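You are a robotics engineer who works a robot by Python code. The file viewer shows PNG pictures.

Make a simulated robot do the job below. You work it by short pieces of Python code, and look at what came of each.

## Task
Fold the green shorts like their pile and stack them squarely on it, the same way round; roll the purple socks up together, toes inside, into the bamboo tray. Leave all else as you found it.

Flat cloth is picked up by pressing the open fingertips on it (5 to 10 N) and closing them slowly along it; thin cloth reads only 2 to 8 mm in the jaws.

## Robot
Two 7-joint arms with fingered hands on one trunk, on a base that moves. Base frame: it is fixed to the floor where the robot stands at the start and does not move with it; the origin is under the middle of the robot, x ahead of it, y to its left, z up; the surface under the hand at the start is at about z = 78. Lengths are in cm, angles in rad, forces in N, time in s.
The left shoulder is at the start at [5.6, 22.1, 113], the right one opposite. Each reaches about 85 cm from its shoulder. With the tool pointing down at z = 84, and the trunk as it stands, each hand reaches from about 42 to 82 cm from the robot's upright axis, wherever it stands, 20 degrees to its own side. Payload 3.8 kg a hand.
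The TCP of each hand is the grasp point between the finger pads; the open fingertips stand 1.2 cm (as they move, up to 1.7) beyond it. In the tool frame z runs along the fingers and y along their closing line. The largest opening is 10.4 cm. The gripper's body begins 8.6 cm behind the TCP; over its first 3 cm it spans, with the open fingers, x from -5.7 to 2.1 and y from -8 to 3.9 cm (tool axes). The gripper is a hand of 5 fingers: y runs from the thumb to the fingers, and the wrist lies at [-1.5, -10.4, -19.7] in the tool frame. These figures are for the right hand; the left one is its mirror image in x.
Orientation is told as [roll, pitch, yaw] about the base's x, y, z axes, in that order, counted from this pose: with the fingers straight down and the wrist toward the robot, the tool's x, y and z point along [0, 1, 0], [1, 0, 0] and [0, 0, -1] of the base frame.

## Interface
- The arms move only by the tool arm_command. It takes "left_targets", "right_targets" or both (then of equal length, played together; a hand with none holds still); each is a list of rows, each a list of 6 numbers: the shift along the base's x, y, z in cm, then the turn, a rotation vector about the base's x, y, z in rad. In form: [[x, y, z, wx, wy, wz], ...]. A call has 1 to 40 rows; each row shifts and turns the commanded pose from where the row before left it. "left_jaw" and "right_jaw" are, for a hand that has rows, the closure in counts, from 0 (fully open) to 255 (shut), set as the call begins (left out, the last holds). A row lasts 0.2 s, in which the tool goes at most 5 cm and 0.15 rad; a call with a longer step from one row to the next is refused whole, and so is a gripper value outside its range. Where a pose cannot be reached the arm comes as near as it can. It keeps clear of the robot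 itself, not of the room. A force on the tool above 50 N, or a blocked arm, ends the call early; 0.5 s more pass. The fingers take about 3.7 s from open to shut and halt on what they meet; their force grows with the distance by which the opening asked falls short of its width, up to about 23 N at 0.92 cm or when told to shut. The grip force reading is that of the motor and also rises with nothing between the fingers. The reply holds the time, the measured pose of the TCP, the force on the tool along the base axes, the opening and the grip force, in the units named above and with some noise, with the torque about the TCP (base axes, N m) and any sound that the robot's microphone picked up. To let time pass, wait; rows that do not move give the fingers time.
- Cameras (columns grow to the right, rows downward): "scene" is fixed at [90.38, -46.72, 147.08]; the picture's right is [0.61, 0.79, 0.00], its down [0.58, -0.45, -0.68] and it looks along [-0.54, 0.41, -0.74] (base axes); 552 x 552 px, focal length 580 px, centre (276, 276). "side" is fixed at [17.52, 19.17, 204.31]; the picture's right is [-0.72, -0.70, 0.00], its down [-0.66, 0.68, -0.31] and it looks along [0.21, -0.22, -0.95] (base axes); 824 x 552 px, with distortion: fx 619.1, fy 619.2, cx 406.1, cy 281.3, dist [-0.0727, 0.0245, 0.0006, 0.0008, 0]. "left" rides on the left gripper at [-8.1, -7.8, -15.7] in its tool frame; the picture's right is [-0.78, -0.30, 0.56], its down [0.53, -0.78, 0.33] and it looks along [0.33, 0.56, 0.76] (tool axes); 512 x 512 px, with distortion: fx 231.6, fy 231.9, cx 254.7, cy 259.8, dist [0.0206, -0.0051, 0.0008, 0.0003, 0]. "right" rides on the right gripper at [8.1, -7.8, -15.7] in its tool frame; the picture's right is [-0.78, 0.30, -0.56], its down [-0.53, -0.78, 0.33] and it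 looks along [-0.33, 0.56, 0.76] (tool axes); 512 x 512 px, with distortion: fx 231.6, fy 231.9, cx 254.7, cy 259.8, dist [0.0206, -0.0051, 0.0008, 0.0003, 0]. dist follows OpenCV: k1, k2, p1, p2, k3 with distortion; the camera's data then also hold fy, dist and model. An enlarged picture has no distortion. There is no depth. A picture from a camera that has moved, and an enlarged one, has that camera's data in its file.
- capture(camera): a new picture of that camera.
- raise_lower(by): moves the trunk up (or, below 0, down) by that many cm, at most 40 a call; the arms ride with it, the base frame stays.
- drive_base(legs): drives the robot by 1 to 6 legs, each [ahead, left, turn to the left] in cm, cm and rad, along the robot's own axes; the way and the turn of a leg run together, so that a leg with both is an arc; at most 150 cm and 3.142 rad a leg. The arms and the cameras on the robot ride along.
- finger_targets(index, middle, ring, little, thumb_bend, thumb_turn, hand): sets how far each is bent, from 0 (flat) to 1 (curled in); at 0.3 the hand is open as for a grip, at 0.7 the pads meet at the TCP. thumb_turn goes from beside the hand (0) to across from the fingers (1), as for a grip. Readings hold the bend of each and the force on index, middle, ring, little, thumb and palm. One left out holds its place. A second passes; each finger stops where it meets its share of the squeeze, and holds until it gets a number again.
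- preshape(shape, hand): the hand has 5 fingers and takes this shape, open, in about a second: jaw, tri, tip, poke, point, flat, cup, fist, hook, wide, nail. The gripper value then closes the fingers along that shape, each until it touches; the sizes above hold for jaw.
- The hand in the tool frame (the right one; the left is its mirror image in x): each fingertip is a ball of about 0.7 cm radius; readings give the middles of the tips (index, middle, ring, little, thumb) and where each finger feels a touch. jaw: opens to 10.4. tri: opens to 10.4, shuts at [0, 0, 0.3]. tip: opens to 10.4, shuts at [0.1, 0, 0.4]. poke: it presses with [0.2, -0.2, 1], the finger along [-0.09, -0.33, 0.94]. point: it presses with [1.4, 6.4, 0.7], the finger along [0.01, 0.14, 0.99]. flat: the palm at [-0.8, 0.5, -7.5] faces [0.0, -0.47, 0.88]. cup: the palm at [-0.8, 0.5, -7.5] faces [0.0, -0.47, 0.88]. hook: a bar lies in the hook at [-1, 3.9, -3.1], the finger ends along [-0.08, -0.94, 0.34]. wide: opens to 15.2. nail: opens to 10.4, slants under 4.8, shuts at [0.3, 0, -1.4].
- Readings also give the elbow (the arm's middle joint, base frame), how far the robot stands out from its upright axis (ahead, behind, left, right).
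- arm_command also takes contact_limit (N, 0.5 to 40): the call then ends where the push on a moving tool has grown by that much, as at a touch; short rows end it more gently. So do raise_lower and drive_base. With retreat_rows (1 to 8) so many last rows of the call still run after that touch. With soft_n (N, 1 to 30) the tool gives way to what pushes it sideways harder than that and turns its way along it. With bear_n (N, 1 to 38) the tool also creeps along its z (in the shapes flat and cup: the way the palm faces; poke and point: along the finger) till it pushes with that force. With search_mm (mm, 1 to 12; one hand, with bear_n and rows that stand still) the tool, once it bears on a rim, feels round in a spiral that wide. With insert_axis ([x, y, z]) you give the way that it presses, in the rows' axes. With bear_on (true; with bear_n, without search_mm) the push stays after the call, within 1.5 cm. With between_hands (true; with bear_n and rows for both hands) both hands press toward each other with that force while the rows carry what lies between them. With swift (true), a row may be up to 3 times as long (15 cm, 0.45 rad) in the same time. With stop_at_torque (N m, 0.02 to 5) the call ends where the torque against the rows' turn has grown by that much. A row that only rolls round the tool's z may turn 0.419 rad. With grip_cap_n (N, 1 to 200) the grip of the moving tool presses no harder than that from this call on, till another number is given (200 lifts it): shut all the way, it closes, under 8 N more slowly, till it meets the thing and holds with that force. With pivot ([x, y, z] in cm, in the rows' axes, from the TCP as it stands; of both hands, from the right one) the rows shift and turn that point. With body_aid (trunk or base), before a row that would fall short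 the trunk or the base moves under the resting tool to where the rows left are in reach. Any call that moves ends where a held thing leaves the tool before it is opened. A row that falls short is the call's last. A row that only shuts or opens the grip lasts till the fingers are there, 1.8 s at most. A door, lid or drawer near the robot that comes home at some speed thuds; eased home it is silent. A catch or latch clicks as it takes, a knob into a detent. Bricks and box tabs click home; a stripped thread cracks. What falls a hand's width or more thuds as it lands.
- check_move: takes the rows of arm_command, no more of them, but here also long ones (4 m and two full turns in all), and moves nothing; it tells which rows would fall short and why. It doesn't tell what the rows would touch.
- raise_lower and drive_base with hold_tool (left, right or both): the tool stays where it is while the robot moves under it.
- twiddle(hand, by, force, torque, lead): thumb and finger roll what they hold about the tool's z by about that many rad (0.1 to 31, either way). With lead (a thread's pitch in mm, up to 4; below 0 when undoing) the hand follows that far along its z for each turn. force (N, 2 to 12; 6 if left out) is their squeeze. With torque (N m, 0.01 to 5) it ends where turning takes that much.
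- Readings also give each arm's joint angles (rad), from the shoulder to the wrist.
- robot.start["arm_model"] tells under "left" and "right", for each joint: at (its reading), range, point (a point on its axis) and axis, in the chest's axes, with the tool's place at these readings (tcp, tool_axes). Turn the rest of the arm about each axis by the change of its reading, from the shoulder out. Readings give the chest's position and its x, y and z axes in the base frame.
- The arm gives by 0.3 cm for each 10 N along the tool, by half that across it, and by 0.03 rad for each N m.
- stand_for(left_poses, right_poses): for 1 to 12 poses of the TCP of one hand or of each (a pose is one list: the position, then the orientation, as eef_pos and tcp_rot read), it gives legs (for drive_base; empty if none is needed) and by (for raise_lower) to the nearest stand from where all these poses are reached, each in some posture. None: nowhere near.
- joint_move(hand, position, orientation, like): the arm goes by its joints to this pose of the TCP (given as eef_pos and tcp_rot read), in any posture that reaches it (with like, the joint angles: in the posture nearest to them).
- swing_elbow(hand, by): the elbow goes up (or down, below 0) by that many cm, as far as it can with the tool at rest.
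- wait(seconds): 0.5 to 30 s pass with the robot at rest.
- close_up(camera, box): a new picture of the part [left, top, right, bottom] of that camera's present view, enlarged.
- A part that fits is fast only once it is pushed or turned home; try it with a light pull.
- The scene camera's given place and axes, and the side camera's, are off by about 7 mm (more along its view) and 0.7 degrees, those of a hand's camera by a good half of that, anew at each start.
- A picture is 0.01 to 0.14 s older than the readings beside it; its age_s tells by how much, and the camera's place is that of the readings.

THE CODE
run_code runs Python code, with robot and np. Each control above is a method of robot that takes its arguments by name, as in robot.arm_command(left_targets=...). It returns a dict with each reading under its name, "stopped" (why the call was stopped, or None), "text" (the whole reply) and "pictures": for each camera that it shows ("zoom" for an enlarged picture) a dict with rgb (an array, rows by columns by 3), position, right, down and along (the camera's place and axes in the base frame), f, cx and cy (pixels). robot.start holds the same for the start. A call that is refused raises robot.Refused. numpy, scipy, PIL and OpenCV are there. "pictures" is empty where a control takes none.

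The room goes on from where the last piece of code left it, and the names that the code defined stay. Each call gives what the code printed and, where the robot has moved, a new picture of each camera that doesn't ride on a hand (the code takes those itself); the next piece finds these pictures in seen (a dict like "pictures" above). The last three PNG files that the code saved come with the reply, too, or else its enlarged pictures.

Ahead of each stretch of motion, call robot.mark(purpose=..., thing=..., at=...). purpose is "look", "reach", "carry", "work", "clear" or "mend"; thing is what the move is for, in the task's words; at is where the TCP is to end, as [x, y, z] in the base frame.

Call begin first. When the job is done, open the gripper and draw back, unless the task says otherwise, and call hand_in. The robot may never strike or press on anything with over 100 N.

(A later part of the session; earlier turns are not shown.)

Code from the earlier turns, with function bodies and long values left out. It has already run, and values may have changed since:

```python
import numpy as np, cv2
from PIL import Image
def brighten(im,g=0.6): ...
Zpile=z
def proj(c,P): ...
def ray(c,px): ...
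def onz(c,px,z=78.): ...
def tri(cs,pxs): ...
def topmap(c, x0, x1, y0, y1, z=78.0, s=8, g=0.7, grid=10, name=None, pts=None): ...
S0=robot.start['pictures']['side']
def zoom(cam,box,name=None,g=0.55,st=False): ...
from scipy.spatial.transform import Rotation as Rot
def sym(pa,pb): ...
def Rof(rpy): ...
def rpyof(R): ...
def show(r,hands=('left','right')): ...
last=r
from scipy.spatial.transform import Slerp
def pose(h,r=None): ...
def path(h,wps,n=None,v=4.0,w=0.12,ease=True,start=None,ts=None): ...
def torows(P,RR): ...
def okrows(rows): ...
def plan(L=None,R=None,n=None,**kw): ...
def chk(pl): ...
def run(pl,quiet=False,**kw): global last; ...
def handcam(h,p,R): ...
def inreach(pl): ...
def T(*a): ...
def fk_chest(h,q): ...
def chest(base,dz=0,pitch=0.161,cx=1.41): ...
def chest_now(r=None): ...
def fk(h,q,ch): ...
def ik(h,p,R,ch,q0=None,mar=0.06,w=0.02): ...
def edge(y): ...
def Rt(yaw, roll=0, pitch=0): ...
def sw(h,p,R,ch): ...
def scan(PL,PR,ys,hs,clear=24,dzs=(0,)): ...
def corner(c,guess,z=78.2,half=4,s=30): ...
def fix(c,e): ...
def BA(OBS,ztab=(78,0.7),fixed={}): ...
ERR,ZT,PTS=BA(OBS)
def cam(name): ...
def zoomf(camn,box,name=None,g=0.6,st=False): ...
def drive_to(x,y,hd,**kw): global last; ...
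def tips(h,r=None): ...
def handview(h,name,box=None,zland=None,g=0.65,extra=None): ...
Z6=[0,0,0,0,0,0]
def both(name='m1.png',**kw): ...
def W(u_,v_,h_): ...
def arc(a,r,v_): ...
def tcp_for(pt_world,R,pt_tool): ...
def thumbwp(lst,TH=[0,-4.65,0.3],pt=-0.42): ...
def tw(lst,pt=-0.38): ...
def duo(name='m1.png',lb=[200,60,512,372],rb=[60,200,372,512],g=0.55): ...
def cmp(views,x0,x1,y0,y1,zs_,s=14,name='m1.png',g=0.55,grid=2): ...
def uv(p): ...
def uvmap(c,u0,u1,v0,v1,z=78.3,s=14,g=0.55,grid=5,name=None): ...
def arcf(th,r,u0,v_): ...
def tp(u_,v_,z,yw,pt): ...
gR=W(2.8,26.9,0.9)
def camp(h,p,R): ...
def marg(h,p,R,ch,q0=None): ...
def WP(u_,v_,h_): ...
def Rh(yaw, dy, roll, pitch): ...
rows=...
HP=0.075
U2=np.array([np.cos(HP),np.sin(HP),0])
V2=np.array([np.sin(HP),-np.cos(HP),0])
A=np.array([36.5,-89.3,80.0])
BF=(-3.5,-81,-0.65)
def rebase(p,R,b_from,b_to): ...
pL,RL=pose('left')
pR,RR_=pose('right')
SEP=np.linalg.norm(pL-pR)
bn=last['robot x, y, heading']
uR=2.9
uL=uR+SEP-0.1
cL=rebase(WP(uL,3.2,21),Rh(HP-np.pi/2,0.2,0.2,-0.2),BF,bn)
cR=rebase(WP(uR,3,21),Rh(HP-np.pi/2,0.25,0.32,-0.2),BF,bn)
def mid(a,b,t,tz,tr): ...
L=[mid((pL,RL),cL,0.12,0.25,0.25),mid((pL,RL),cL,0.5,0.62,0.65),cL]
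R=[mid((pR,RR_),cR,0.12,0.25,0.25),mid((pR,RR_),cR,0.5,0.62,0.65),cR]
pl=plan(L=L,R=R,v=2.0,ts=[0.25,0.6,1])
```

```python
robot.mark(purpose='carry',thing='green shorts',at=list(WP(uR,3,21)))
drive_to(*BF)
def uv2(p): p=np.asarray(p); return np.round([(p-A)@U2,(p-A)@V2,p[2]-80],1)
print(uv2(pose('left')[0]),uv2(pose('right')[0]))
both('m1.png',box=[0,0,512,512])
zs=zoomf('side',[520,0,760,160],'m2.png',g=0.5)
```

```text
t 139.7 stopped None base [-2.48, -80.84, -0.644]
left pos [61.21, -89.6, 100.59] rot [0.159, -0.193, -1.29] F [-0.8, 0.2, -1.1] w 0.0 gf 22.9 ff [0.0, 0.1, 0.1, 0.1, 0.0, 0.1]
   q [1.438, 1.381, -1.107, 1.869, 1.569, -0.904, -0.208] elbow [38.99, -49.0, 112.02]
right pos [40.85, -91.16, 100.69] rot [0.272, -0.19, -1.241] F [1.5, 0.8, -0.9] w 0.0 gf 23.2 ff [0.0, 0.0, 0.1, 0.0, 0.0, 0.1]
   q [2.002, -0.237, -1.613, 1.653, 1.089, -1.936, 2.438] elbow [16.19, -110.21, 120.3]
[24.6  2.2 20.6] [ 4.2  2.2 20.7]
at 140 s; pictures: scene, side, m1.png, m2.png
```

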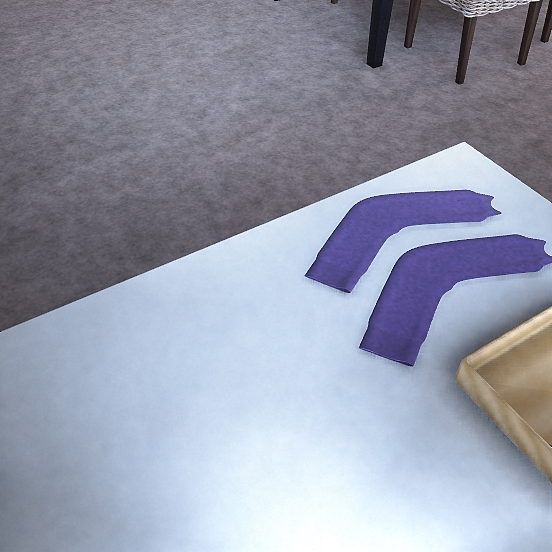

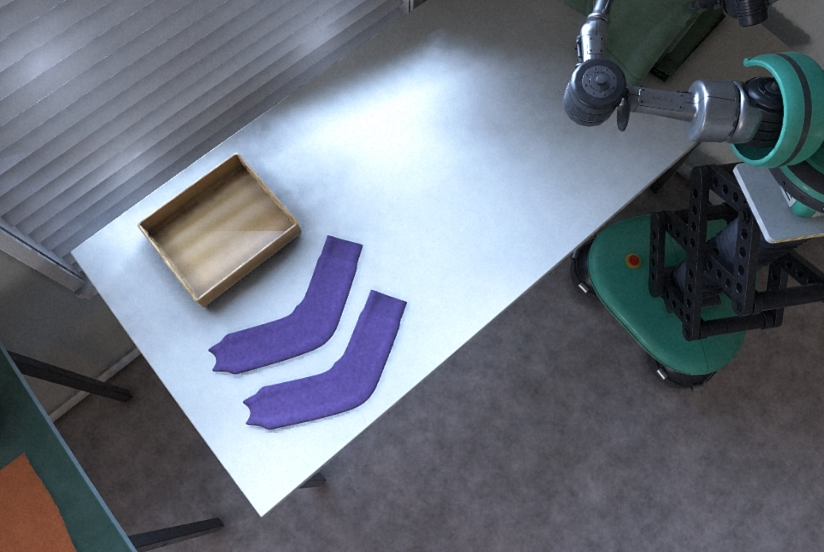

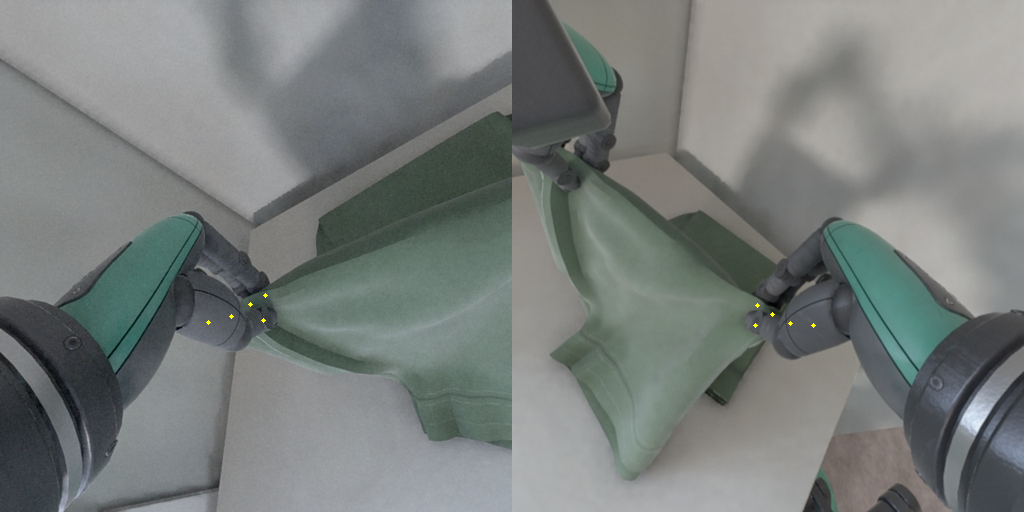

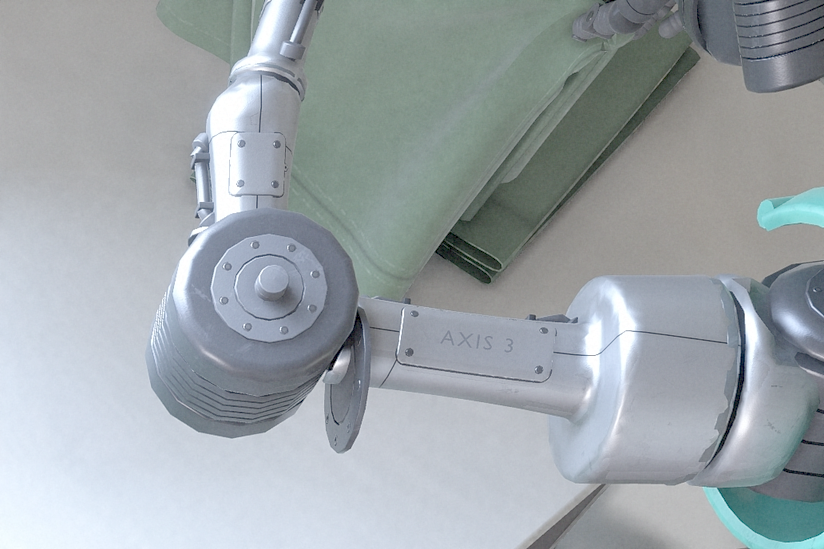

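```python
def laypose(v_,h_,pt,rl,rr,dl=0.2,dr=0.25,du=0):
    return (WP(uL+du,v_,h_),Rh(HP-np.pi/2,dl,rl,pt)),(WP(uR+du,v_,h_),Rh(HP-np.pi/2,dr,rr,pt))
for rl,rr,pt in [(0.05,0.15,0.4),(0.15,0.2,0.35),(0.22,0.25,0.3)]:
    ws=[laypose(4.2,19.0,-0.18,0.2,0.32,du=0.5),laypose(9.5,16.2,-0.05,0.15,0.27,du=0.1),laypose(16,11.3,0.12,rl,rr),laypose(20.5,7.0,pt*0.8,rl,rr),laypose(22.6,4.4,pt,rl,rr)]
    pl=plan(L=[w[0] for w in ws],R=[w[1] for w in ws],v=1.8)
    ok=inreach(pl); print(rl,rr,pt,ok)
    if ok: break
if ok:
    robot.mark(purpose='carry',thing='green shorts',at=list(ws[-1][1][0]))
    run(pl)
    both('m1.png',box=[0,0,512,512])
    zs=zoomf('side',[570,0,750,120],'m2.png',g=0.5)
```

```text
0.05 0.15 0.4 True
t 145.8 stopped stopped in row 15 (right hand): the arm was blocked (forearm on something outside); the commanded pose is now the measured one base [-2.49, -80.87, -0.646]
left pos [61.04, -104.99, 90.25] rot [0.085, 0.168, -1.295] F [-0.6, -0.3, -1.0] w 0.0 gf 23.1 ff [0.0, 0.0, 0.0, 0.1, 0.0, 0.0]
   q [1.513, 0.654, -1.26, 1.251, 1.323, -1.197, -0.124] elbow [44.48, -68.88, 108.5]
right pos [40.69, -106.26, 90.32] rot [0.188, 0.162, -1.246] F [0.8, 0.4, -1.0] w 0.0 gf 23.1 ff [0.1, 0.0, 0.1, 0.0, 0.1, 0.0]
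   q [1.784, 0.264, -1.684, 1.742, 1.101, -1.571, 2.18] elbow [9.19, -123.09, 114.31]
at 146 s; pictures: scene, side, m1.png, m2.png
```

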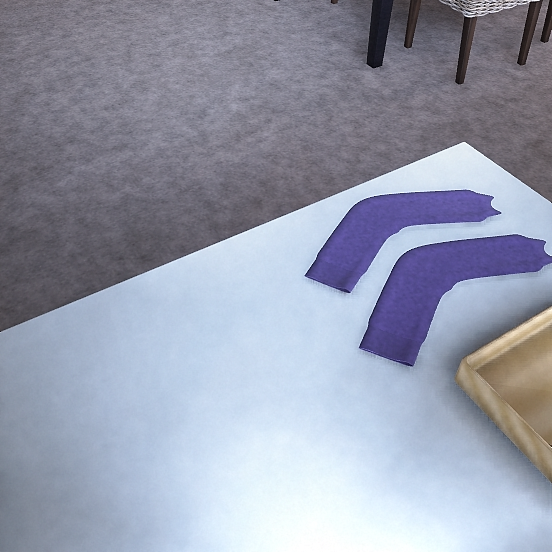

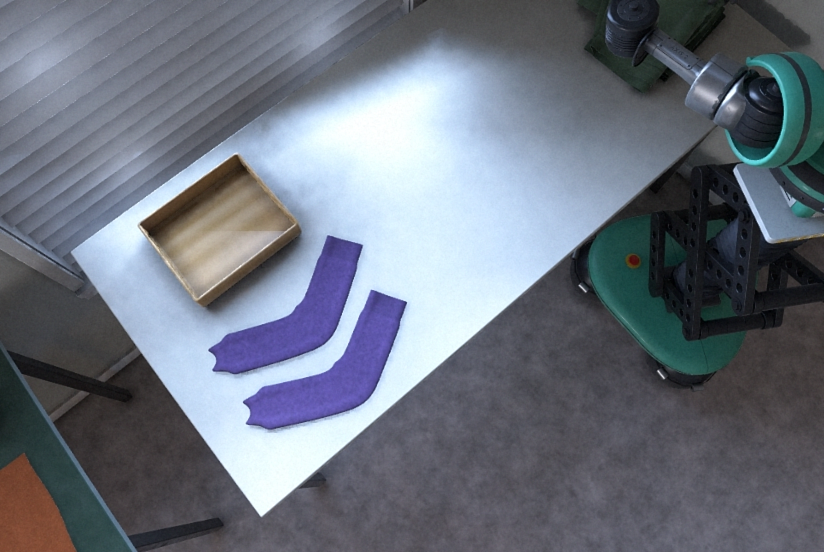

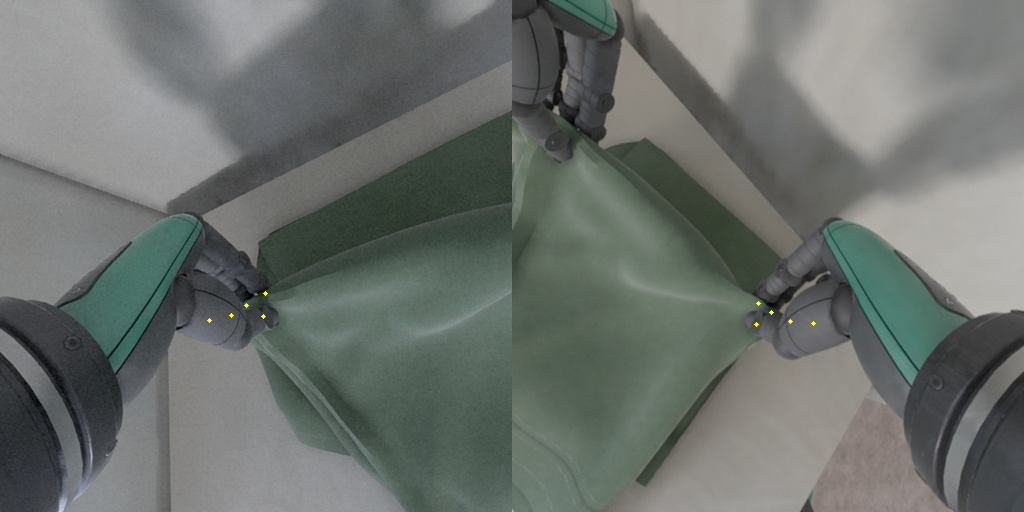

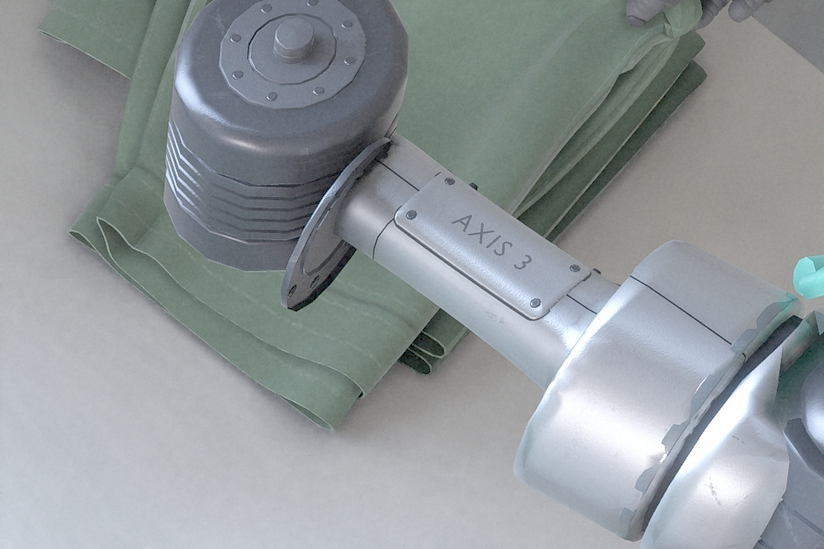

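```python
print(last['text'][-900:])
p,R,pts=fk('right',last['right_joint angles'],chest_now()); print(pts.round(1))
Rf=cam('right'); Lf=cam('left')
print(uv2(pose('left')[0]),uv2(pose('right')[0]))
# wall: baseboard line seen by the side camera at the start
S0f=fix(S0,ERR['side'])
for px in [(690,168),(720,200),(755,238)]: print(onz(S0f,px,0).round(1),onz(S0f,px,8).round(1))
zoomf('side',[660,0,824,160],'m1.png',g=0.55);
```

```text
.71, 0.71, 0.71, 0.72, 0.63, 1.0]
right_finger forces: [0.1, 0.0, 0.1, 0.0, 0.1, 0.0]
right_fingertips: [[0.62, -0.01, 0.36], [-0.95, 0.02, 0.57], [-2.79, -0.03, 0.16], [-4.13, 0.24, -1.21], [0.22, -1.65, 0.31]]
right_joint angles: [1.784, 0.264, -1.684, 1.742, 1.101, -1.571, 2.18]
right_elbow: [9.19, -123.09, 114.31]
left joints allow a turn about the tool's z of: [0.873, -2.269]
right joints allow a turn about the tool's z of: [1.222, -1.571]
the right forearm leant on something, up to 23 N
trunk travel left (down, up): [-21.0, 24.7]
robot x, y, heading: [-2.49, -80.87, -0.646]
stands out: [71.0, 35.0, 45.0, 32.0]
chest position: [-0.87, -81.83, 113.63]
chest axes: [[0.7888, -0.5937, -0.1591], [0.6013, 0.799, -0.0004], [0.1274, -0.0953, 0.9873]]
stops so far: 1
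stopped in row 15 (right hand): the arm was blocked (forearm on something outside); the commanded pose is now the measured one
[[  -6.9  -96.3  113. ]
 [ -11.  -101.8  113. ]
 [  -5.6 -108.8  113.5]
 [   9.2 -123.1  114.3]
 [  18.5 -117.4  113.2]
 [  33.5 -101.   110.9]
 [  35.1 -103.2  106.1]]
[23.3 17.5 10.2] [ 2.9 17.2 10.3]
[  18.5 -132.5    0. ] [  18.5 -126.5    8. ]
[   2.7 -129.8    0. ] [   3.3 -124.     8. ]
[ -15.3 -126.6    0. ] [ -14.  -120.9    8. ]
at 146 s; pictures: m1.png
```

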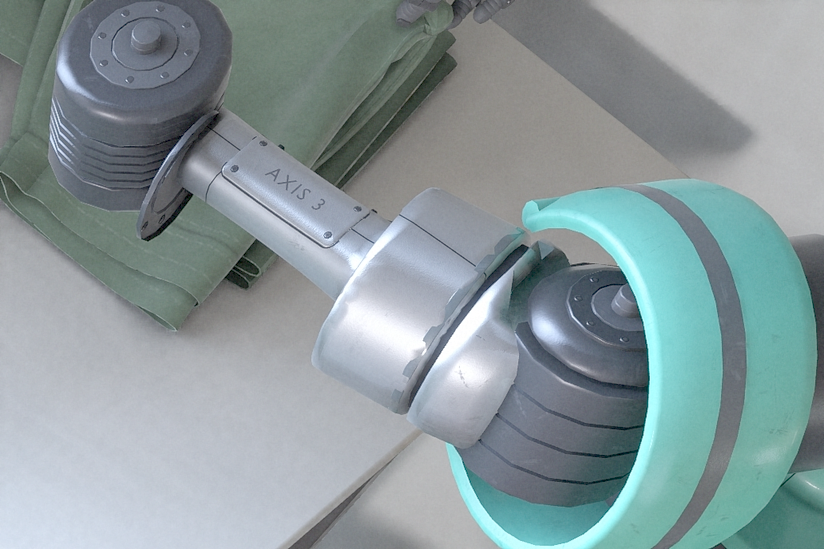

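```python
for b in [(-4,-78.5,-0.85),(-4,-77,-0.9),(-4,-80,-0.9)]:
    ch=chest(b); qr=last['right_joint angles']; ql=last['left_joint angles']; print(b)
    for (l_,r_) in [(pose('left'),pose('right')),laypose(22.6,4.4,0.3,0.1,0.2),laypose(23.3,3.8,0.3,0.1,0.2),laypose(30,4,-0.2,0.1,0.2)]:
        a=marg('left',*l_,ch,ql); c=marg('right',*r_,ch,qr); ql=a[2]; qr=c[2]
        pts=fk('right',qr,ch)[2]
        print('  L e%.1f d%.0f'%a[:2],' R e%.1f d%.0f'%c[:2],'elbow',pts[3].round(),'wrist',pts[5].round())
```

```text
(-4, -78.5, -0.85)
  L e0.0 d53  R e0.0 d51 elbow [   5. -117.  114.] wrist [  33. -101.  111.]
  L e0.0 d58  R e0.0 d52 elbow [   2. -119.  110.] wrist [  33. -109.  105.]
  L e0.0 d58  R e0.0 d53 elbow [   2. -119.  110.] wrist [  33. -110.  105.]
  L e0.0 d57  R e0.0 d52 elbow [   3. -118.  111.] wrist [  33. -107.  101.]
(-4, -77, -0.9)
  L e0.0 d52  R e0.0 d52 elbow [   4. -115.  114.] wrist [  33. -101.  111.]
  L e0.0 d58  R e0.0 d54 elbow [   1. -117.  110.] wrist [  33. -109.  105.]
  L e0.0 d58  R e0.0 d54 elbow [   1. -117.  109.] wrist [  33. -110.  105.]
  L e0.0 d57  R e0.0 d54 elbow [   3. -116.  111.] wrist [  33. -107.  101.]
(-4, -80, -0.9)
  L e0.0 d51  R e0.0 d52 elbow [   5. -117.  114.] wrist [  33. -101.  111.]
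  L e0.0 d56  R e0.0 d53 elbow [   2. -119.  110.] wrist [  33. -109.  105.]
  L e0.0 d56  R e0.0 d53 elbow [   2. -119.  109.] wrist [  33. -110.  105.]
  L e0.0 d55  R e0.0 d53 elbow [   3. -118.  111.] wrist [  33. -107.  101.]
at 146 s; pictures: none, as the robot has not moved
```

```python
robot.mark(purpose='mend',thing='green shorts',at=list(pose('right')[0]))
r=drive_to(-4,-75.5,-0.9,hold_tool='both')
print([l for l in r['text'].split('\n') if 'leant' in l or 'stop' in l or 'sound' in l])
print(uv2(pose('left')[0]),uv2(pose('right')[0]))
ws=[laypose(20.3,7.3,0.24,0.1,0.18),laypose(22.4,4.6,0.3,0.1,0.18)]
pl=plan(L=[w[0] for w in ws],R=[w[1] for w in ws],v=1.5)
print(inreach(pl))
```

```text
t 149.0 stopped None base [-3.83, -75.6, -0.898]
left pos [61.19, -104.75, 90.21] rot [0.087, 0.166, -1.288] F [-1.0, -0.7, -0.6] w 0.0 gf 23.0 ff [0.0, 0.0, 0.0, 0.0, 0.0, 0.0]
   q [1.48, 0.925, -1.234, 1.319, 1.33, -1.18, -0.056] elbow [46.09, -67.8, 109.0]
right pos [40.79, -106.15, 90.26] rot [0.187, 0.163, -1.246] F [1.4, 0.2, -0.9] w 0.0 gf 23.2 ff [0.0, 0.0, 0.0, 0.1, 0.0, 0.1]
   q [1.759, -0.023, -1.663, 1.382, 1.101, -1.433, 1.887] elbow [3.49, -114.19, 113.5]
['the right forearm leant on something, up to 8 N', 'stops so far: 1']
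[23.5 17.3 10.2] [ 3.  17.1 10.3]
True
at 149 s; pictures: scene, side
```

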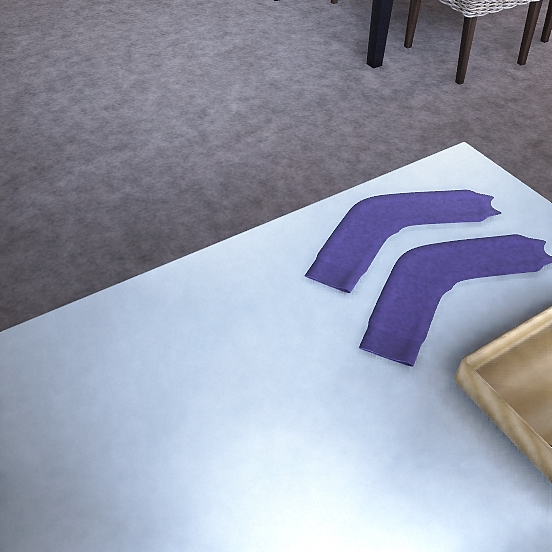

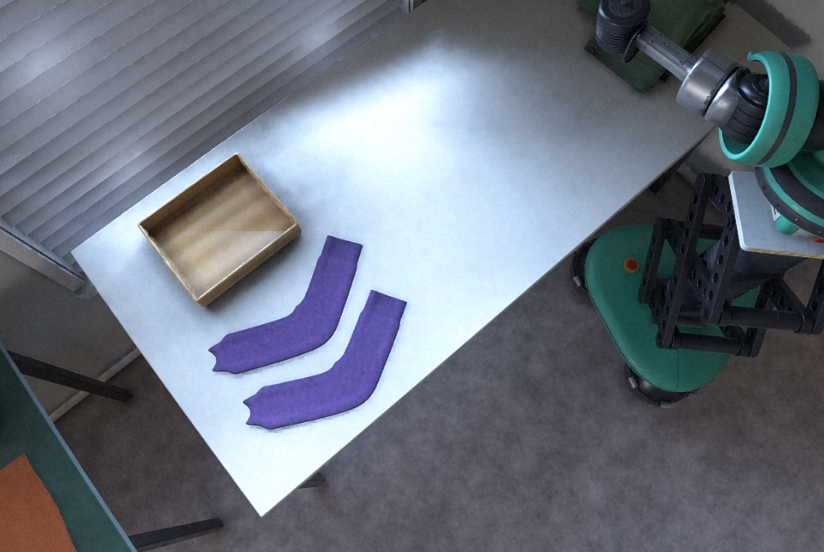

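```python
O,U,V=A.copy(),U2.copy(),V2.copy()
zs=zoomf('side',[570,0,750,120],g=0.5); Rf=cam('right'); Lf=cam('left')
a=uvmap(zs,-5,35,-14,32,z=79.5,s=13,g=0.5); b=uvmap(Rf,-5,35,-14,32,z=79.5,s=13,g=0.55); c=uvmap(Lf,-5,35,-14,32,z=79.5,s=13,g=0.55)
d=uvmap(fix(Zpile,ERR['side']),-5,35,-14,32,z=80,s=13,g=0.5)
Image.fromarray(np.vstack([np.hstack([a,b]),np.hstack([d,c])])).save('m1.png')
```

```text
at 149 s; pictures: m1.png
```

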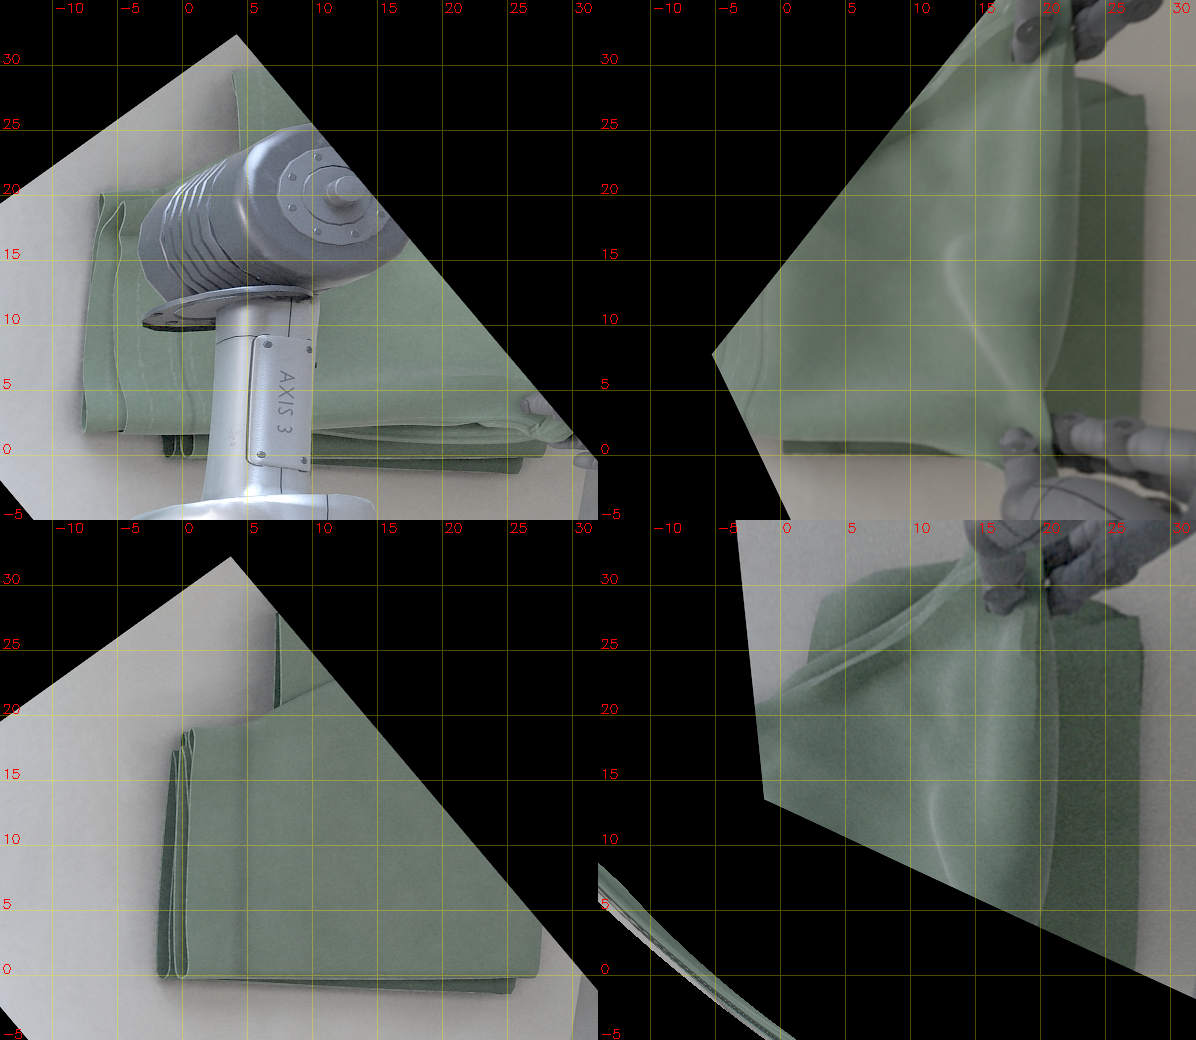

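```python
for rl,rr,pt in [(0.08,0.16,0.32),(0.15,0.2,0.28),(0.2,0.25,0.2)]:
    ws=[laypose(21.0,7.8,pt*0.8,rl,rr,du=-0.3),laypose(24.3,4.5,pt,rl,rr,du=-0.5)]
    pl=plan(L=[w[0] for w in ws],R=[w[1] for w in ws],v=1.4)
    ok=inreach(pl); print(rl,rr,pt,ok)
    if ok: break
q,e=ik('right',*ws[-1][1],chest_now(),last['right_joint angles']); el=fk('right',q,chest_now())[2][3]; print(el)
if ok and el[1]>-119:
    robot.mark(purpose='carry',thing='green shorts',at=list(ws[-1][1][0]))
    r=run(pl); print([l for l in r['text'].split('\n') if 'leant' in l or 'sound' in l])
def pileview(z=81.5):
    zs=zoomf('side',[570,0,750,120],g=0.5); Rf=cam('right'); Lf=cam('left')
    a=uvmap(zs,-5,35,-8,34,z=z,s=13,g=0.5); b=uvmap(Rf,-5,35,-8,34,z=z,s=13,g=0.55); c=uvmap(Lf,-5,35,-8,34,z=z,s=13,g=0.55)
    d=uvmap(fix(Zpile,ERR['side']),-5,35,-8,34,z=80.2,s=13,g=0.5)
    Image.fromarray(np.vstack([np.hstack([a,b]),np.hstack([d,c])])).save('m1.png')
    Image.fromarray(brighten(zs['rgb'],0.5)).save('m2.png')
    Image.fromarray(brighten(np.hstack([Lf['rgb'],Rf['rgb']]),0.55)).save('m3.png')
pileview()
```

```text
0.08 0.16 0.32 True
[   1.15760787 -116.13547238  109.66548817]
t 152.1 stopped None base [-3.84, -75.6, -0.898]
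left pos [61.07, -111.73, 84.63] rot [0.147, 0.309, -1.281] F [-0.2, -0.3, 0.3] w 0.0 gf 23.0 ff [0.0, 0.0, 0.1, 0.1, 0.1, 0.1]
   q [1.515, 0.503, -1.3, 0.784, 1.241, -1.199, -0.182] elbow [42.71, -79.6, 108.0]
right pos [40.73, -113.33, 84.54] rot [0.242, 0.307, -1.234] F [0.7, 0.7, -0.4] w 0.0 gf 23.2 ff [0.1, 0.1, 0.0, 0.1, 0.1, 0.1]
   q [1.616, 0.084, -1.634, 1.21, 1.145, -1.243, 1.658] elbow [1.1, -116.11, 109.4]
[]
at 152 s; pictures: scene, side, m1.png, m2.png, m3.png
```

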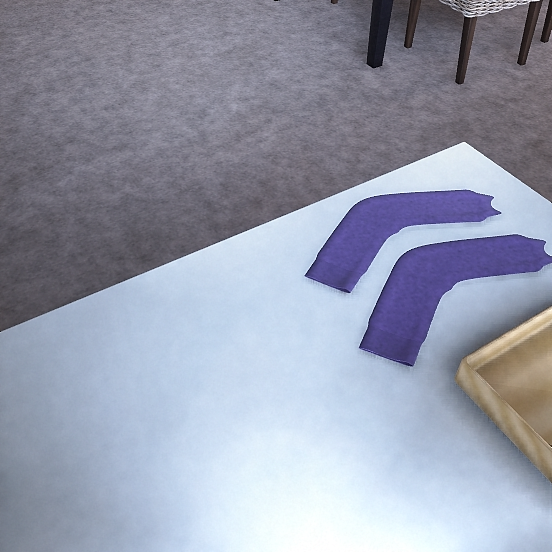

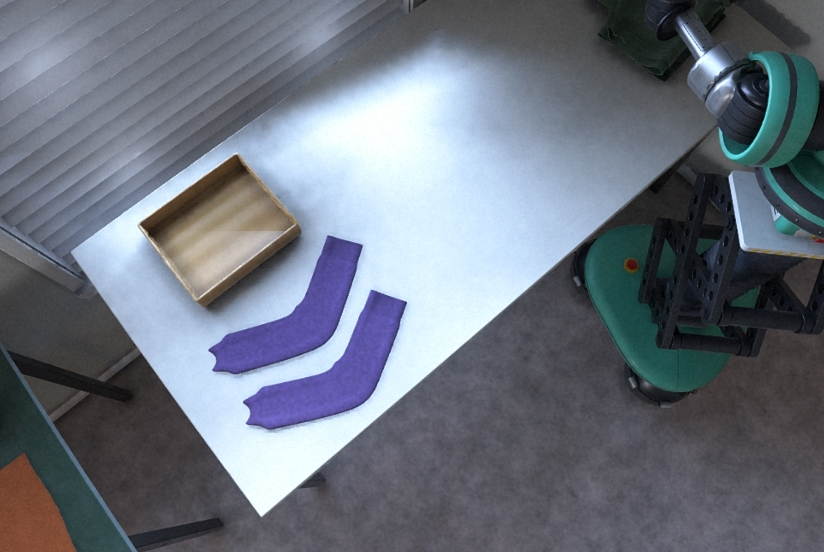

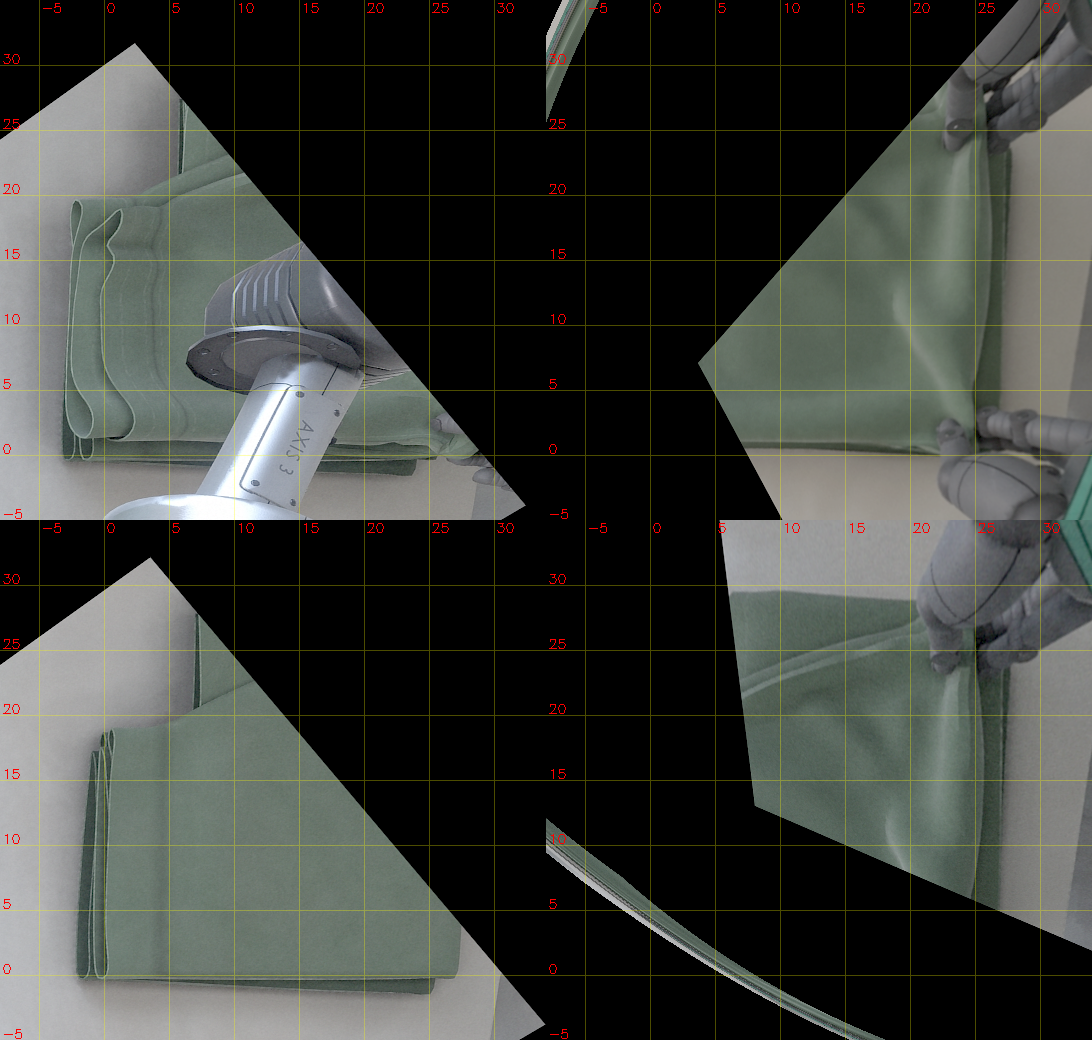

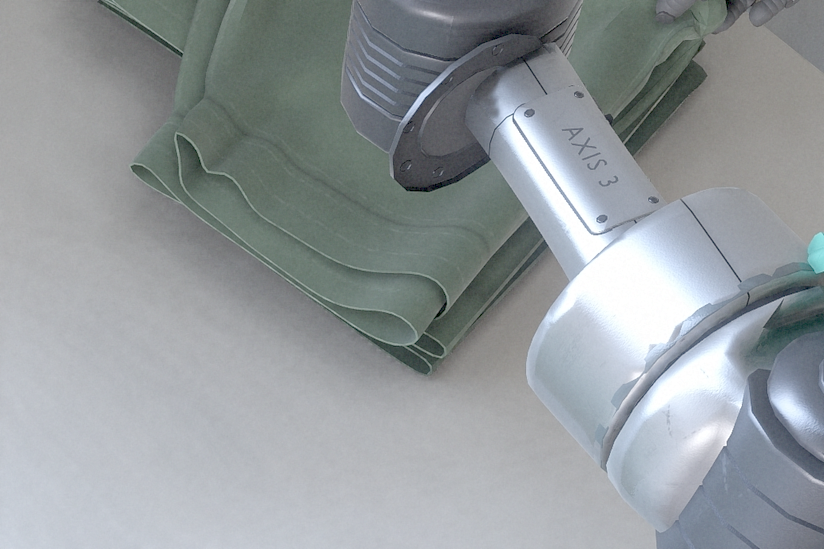

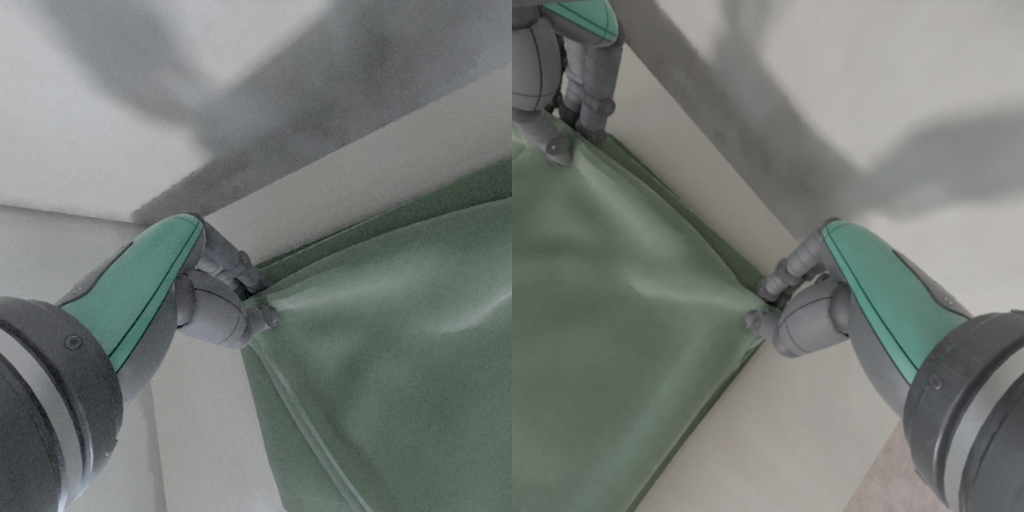

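```python
w=laypose(24.9,3.7,0.32,0.08,0.16,du=-0.6)
pl=plan(L=[w[0]],R=[w[1]],n=3,ease=False)
robot.mark(purpose='carry',thing='green shorts',at=list(w[1][0]))
if inreach(pl):
    run(pl,quiet=True)
    w=laypose(25.3,4.0,0.28,0.08,0.16,du=-0.6)
    robot.mark(purpose='clear',thing='green shorts',at=list(w[1][0]))
    r=run(plan(L=[w[0]],R=[w[1]],n=8,ease=False),left_jaw=140,right_jaw=140)
    print([l for l in r['text'].split('\n') if 'leant' in l or 'sound' in l])
pileview(82)
both('m2.png')
```

```text
t 155.3 stopped None base [-3.84, -75.6, -0.898]
left pos [61.12, -112.86, 83.94] rot [0.141, 0.277, -1.288] F [0.1, -1.3, 0.3] w 4.75 gf 0.1 ff [0.1, 0.0, 0.0, 0.1, 0.0, 0.0]
   q [1.504, 0.478, -1.286, 0.747, 1.239, -1.157, -0.195] elbow [42.29, -80.2, 107.61]
right pos [40.66, -114.38, 83.95] rot [0.232, 0.281, -1.237] F [0.5, 0.1, -0.4] w 4.76 gf 0.0 ff [0.0, 0.1, 0.0, 0.0, 0.0, 0.1]
   q [1.628, 0.084, -1.669, 1.197, 1.143, -1.218, 1.658] elbow [1.09, -116.11, 109.6]
[]
at 155 s; pictures: scene, side, m1.png, m3.png, m2.png
```

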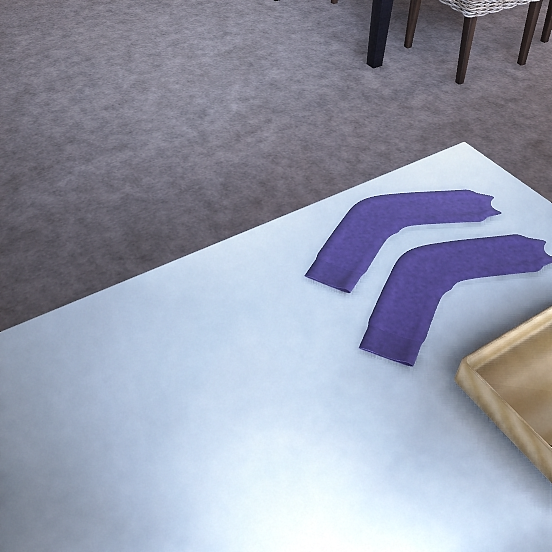

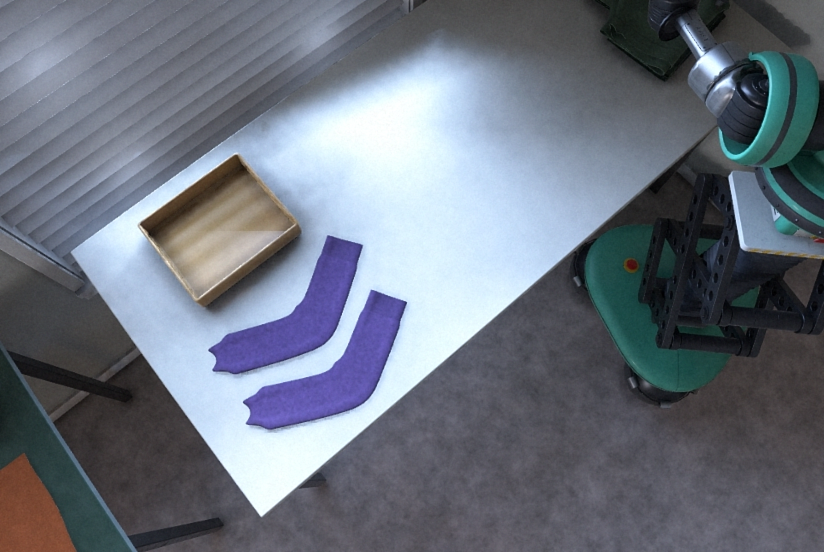

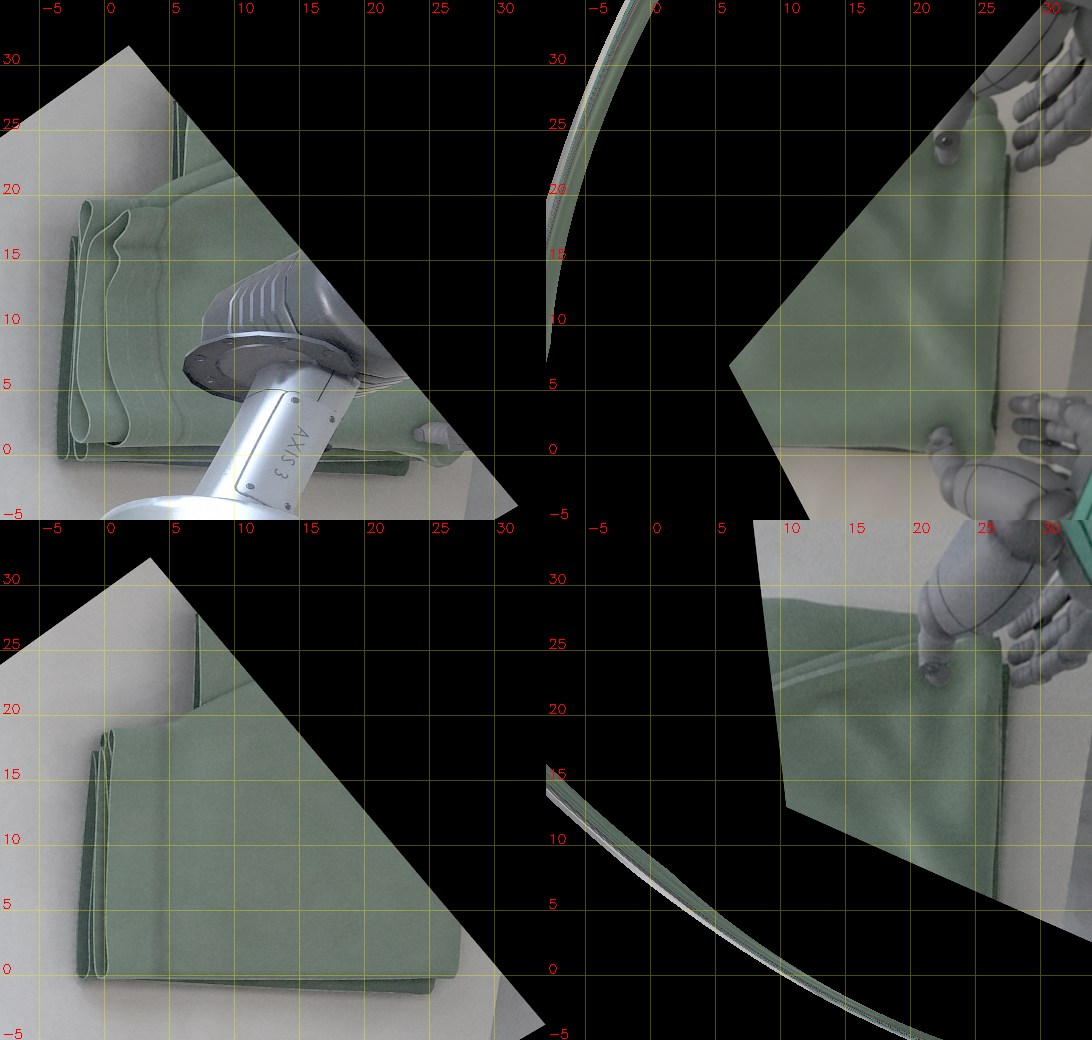

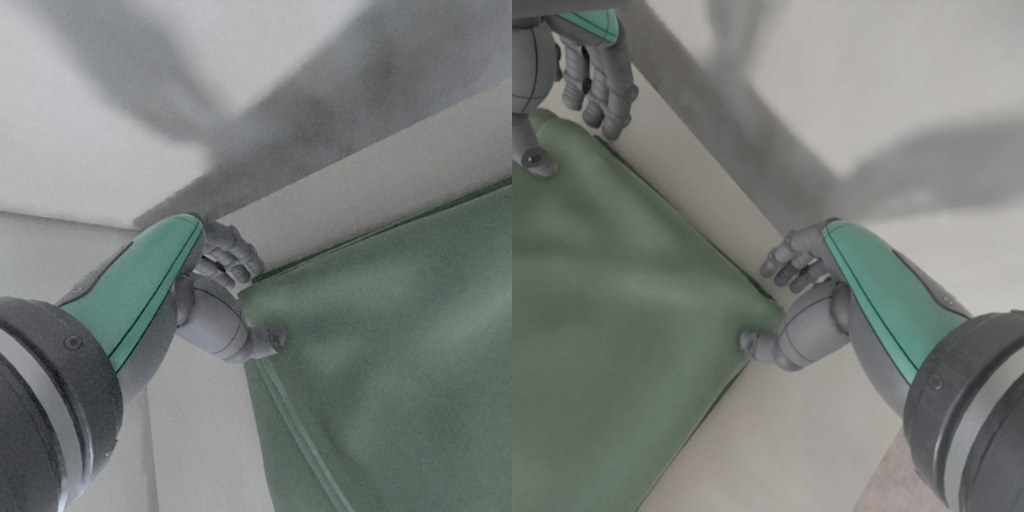

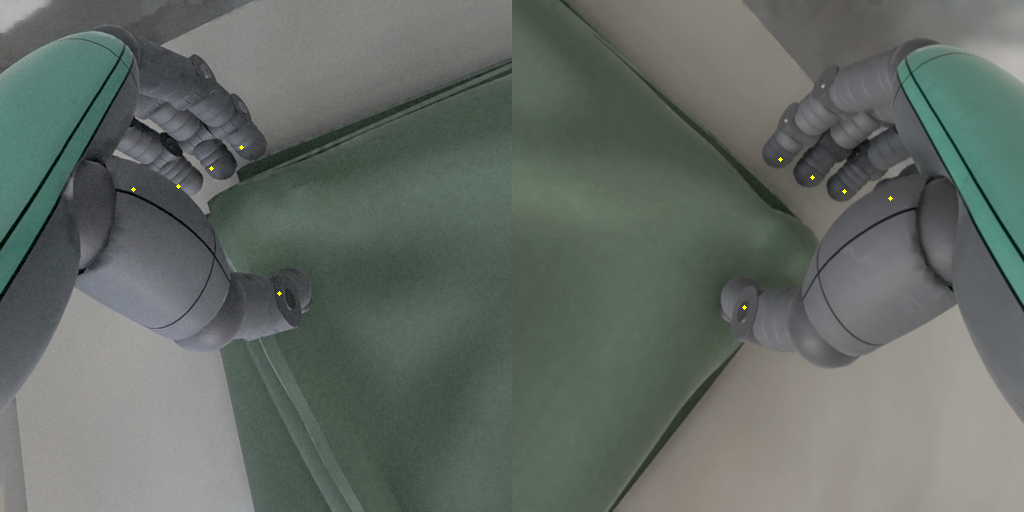

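```python
w1=laypose(24.8,8,0.15,0.1,0.18,du=-0.6); w2=laypose(17,14,-0.05,0.15,0.25,dl=0.3,dr=0.35,du=-0.6)
pl=plan(L=[w1[0],w2[0]],R=[w1[1],w2[1]],v=3)
q,e=ik('right',*w2[1],chest_now(),last['right_joint angles']); el=fk('right',q,chest_now())[2][3]; print(el)
robot.mark(purpose='clear',thing='green shorts',at=list(w2[1][0]))
if inreach(pl) and el[1]>-119:
    r=run(pl); print([l for l in r['text'].split('\n') if 'leant' in l or 'sound' in l])
Rf=cam('right'); Lf=cam('left')
Image.fromarray(brighten(np.hstack([Lf['rgb'],Rf['rgb']]),0.55)).save('m3.png')
Sf=cam('side'); Cf=cam('scene')
for px in [(0,348),(135,552),(60,440)]: print('green table',onz(Sf,px,75).round(),onz(Sf,px,45).round())
print('its legs',onz(Sf,(128,395),0).round(),onz(Sf,(220,523),0).round(),'own leg',onz(Sf,(322,481),0).round())
print('chair',onz(Cf,(375,65),0).round(),onz(Cf,(460,82),0).round())
zk=zoomf('side',[190,220,430,445]); zc=zoomf('scene',[290,160,552,380])
a=topmap(zk,28,72,-14,40,z=78,s=14,grid=5); b=topmap(zc,28,72,-14,40,z=78,s=14,grid=5)
Image.fromarray(np.vstack([a,b])).save('m1.png')
```

```text
[   2.03038286 -115.48155632  115.39386184]
t 157.1 stopped None base [-3.84, -75.6, -0.898]
left pos [60.44, -104.55, 93.95] rot [0.136, -0.051, -1.194] F [0.3, 0.0, 0.1] w 4.75 gf 0.1 ff [0.0, 0.0, 0.0, 0.0, 0.0, 0.0]
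   q [1.442, 1.089, -1.19, 1.607, 1.176, -1.035, 0.201] elbow [46.1, -62.9, 109.5]
right pos [40.01, -106.07, 93.99] rot [0.227, -0.052, -1.141] F [0.7, 0.1, -0.6] w 4.76 gf 0.1 ff [0.1, 0.1, 0.0, 0.1, 0.0, 0.0]
   q [1.834, 0.044, -1.682, 1.597, 0.937, -1.45, 1.946] elbow [2.0, -115.42, 115.59]
[]
green table [98. 62. 75.] [117.  73.  45.]
green table [45. 67. 75.] [52. 78. 45.]
green table [73. 65. 75.] [86. 75. 45.]
its legs [101.  66.   0.] [49. 70.  0.] own leg [35. 39.  0.]
chair [-106.  162.    0.] [-68. 184.   0.]
at 157 s; pictures: scene, side, m3.png, m1.png
```

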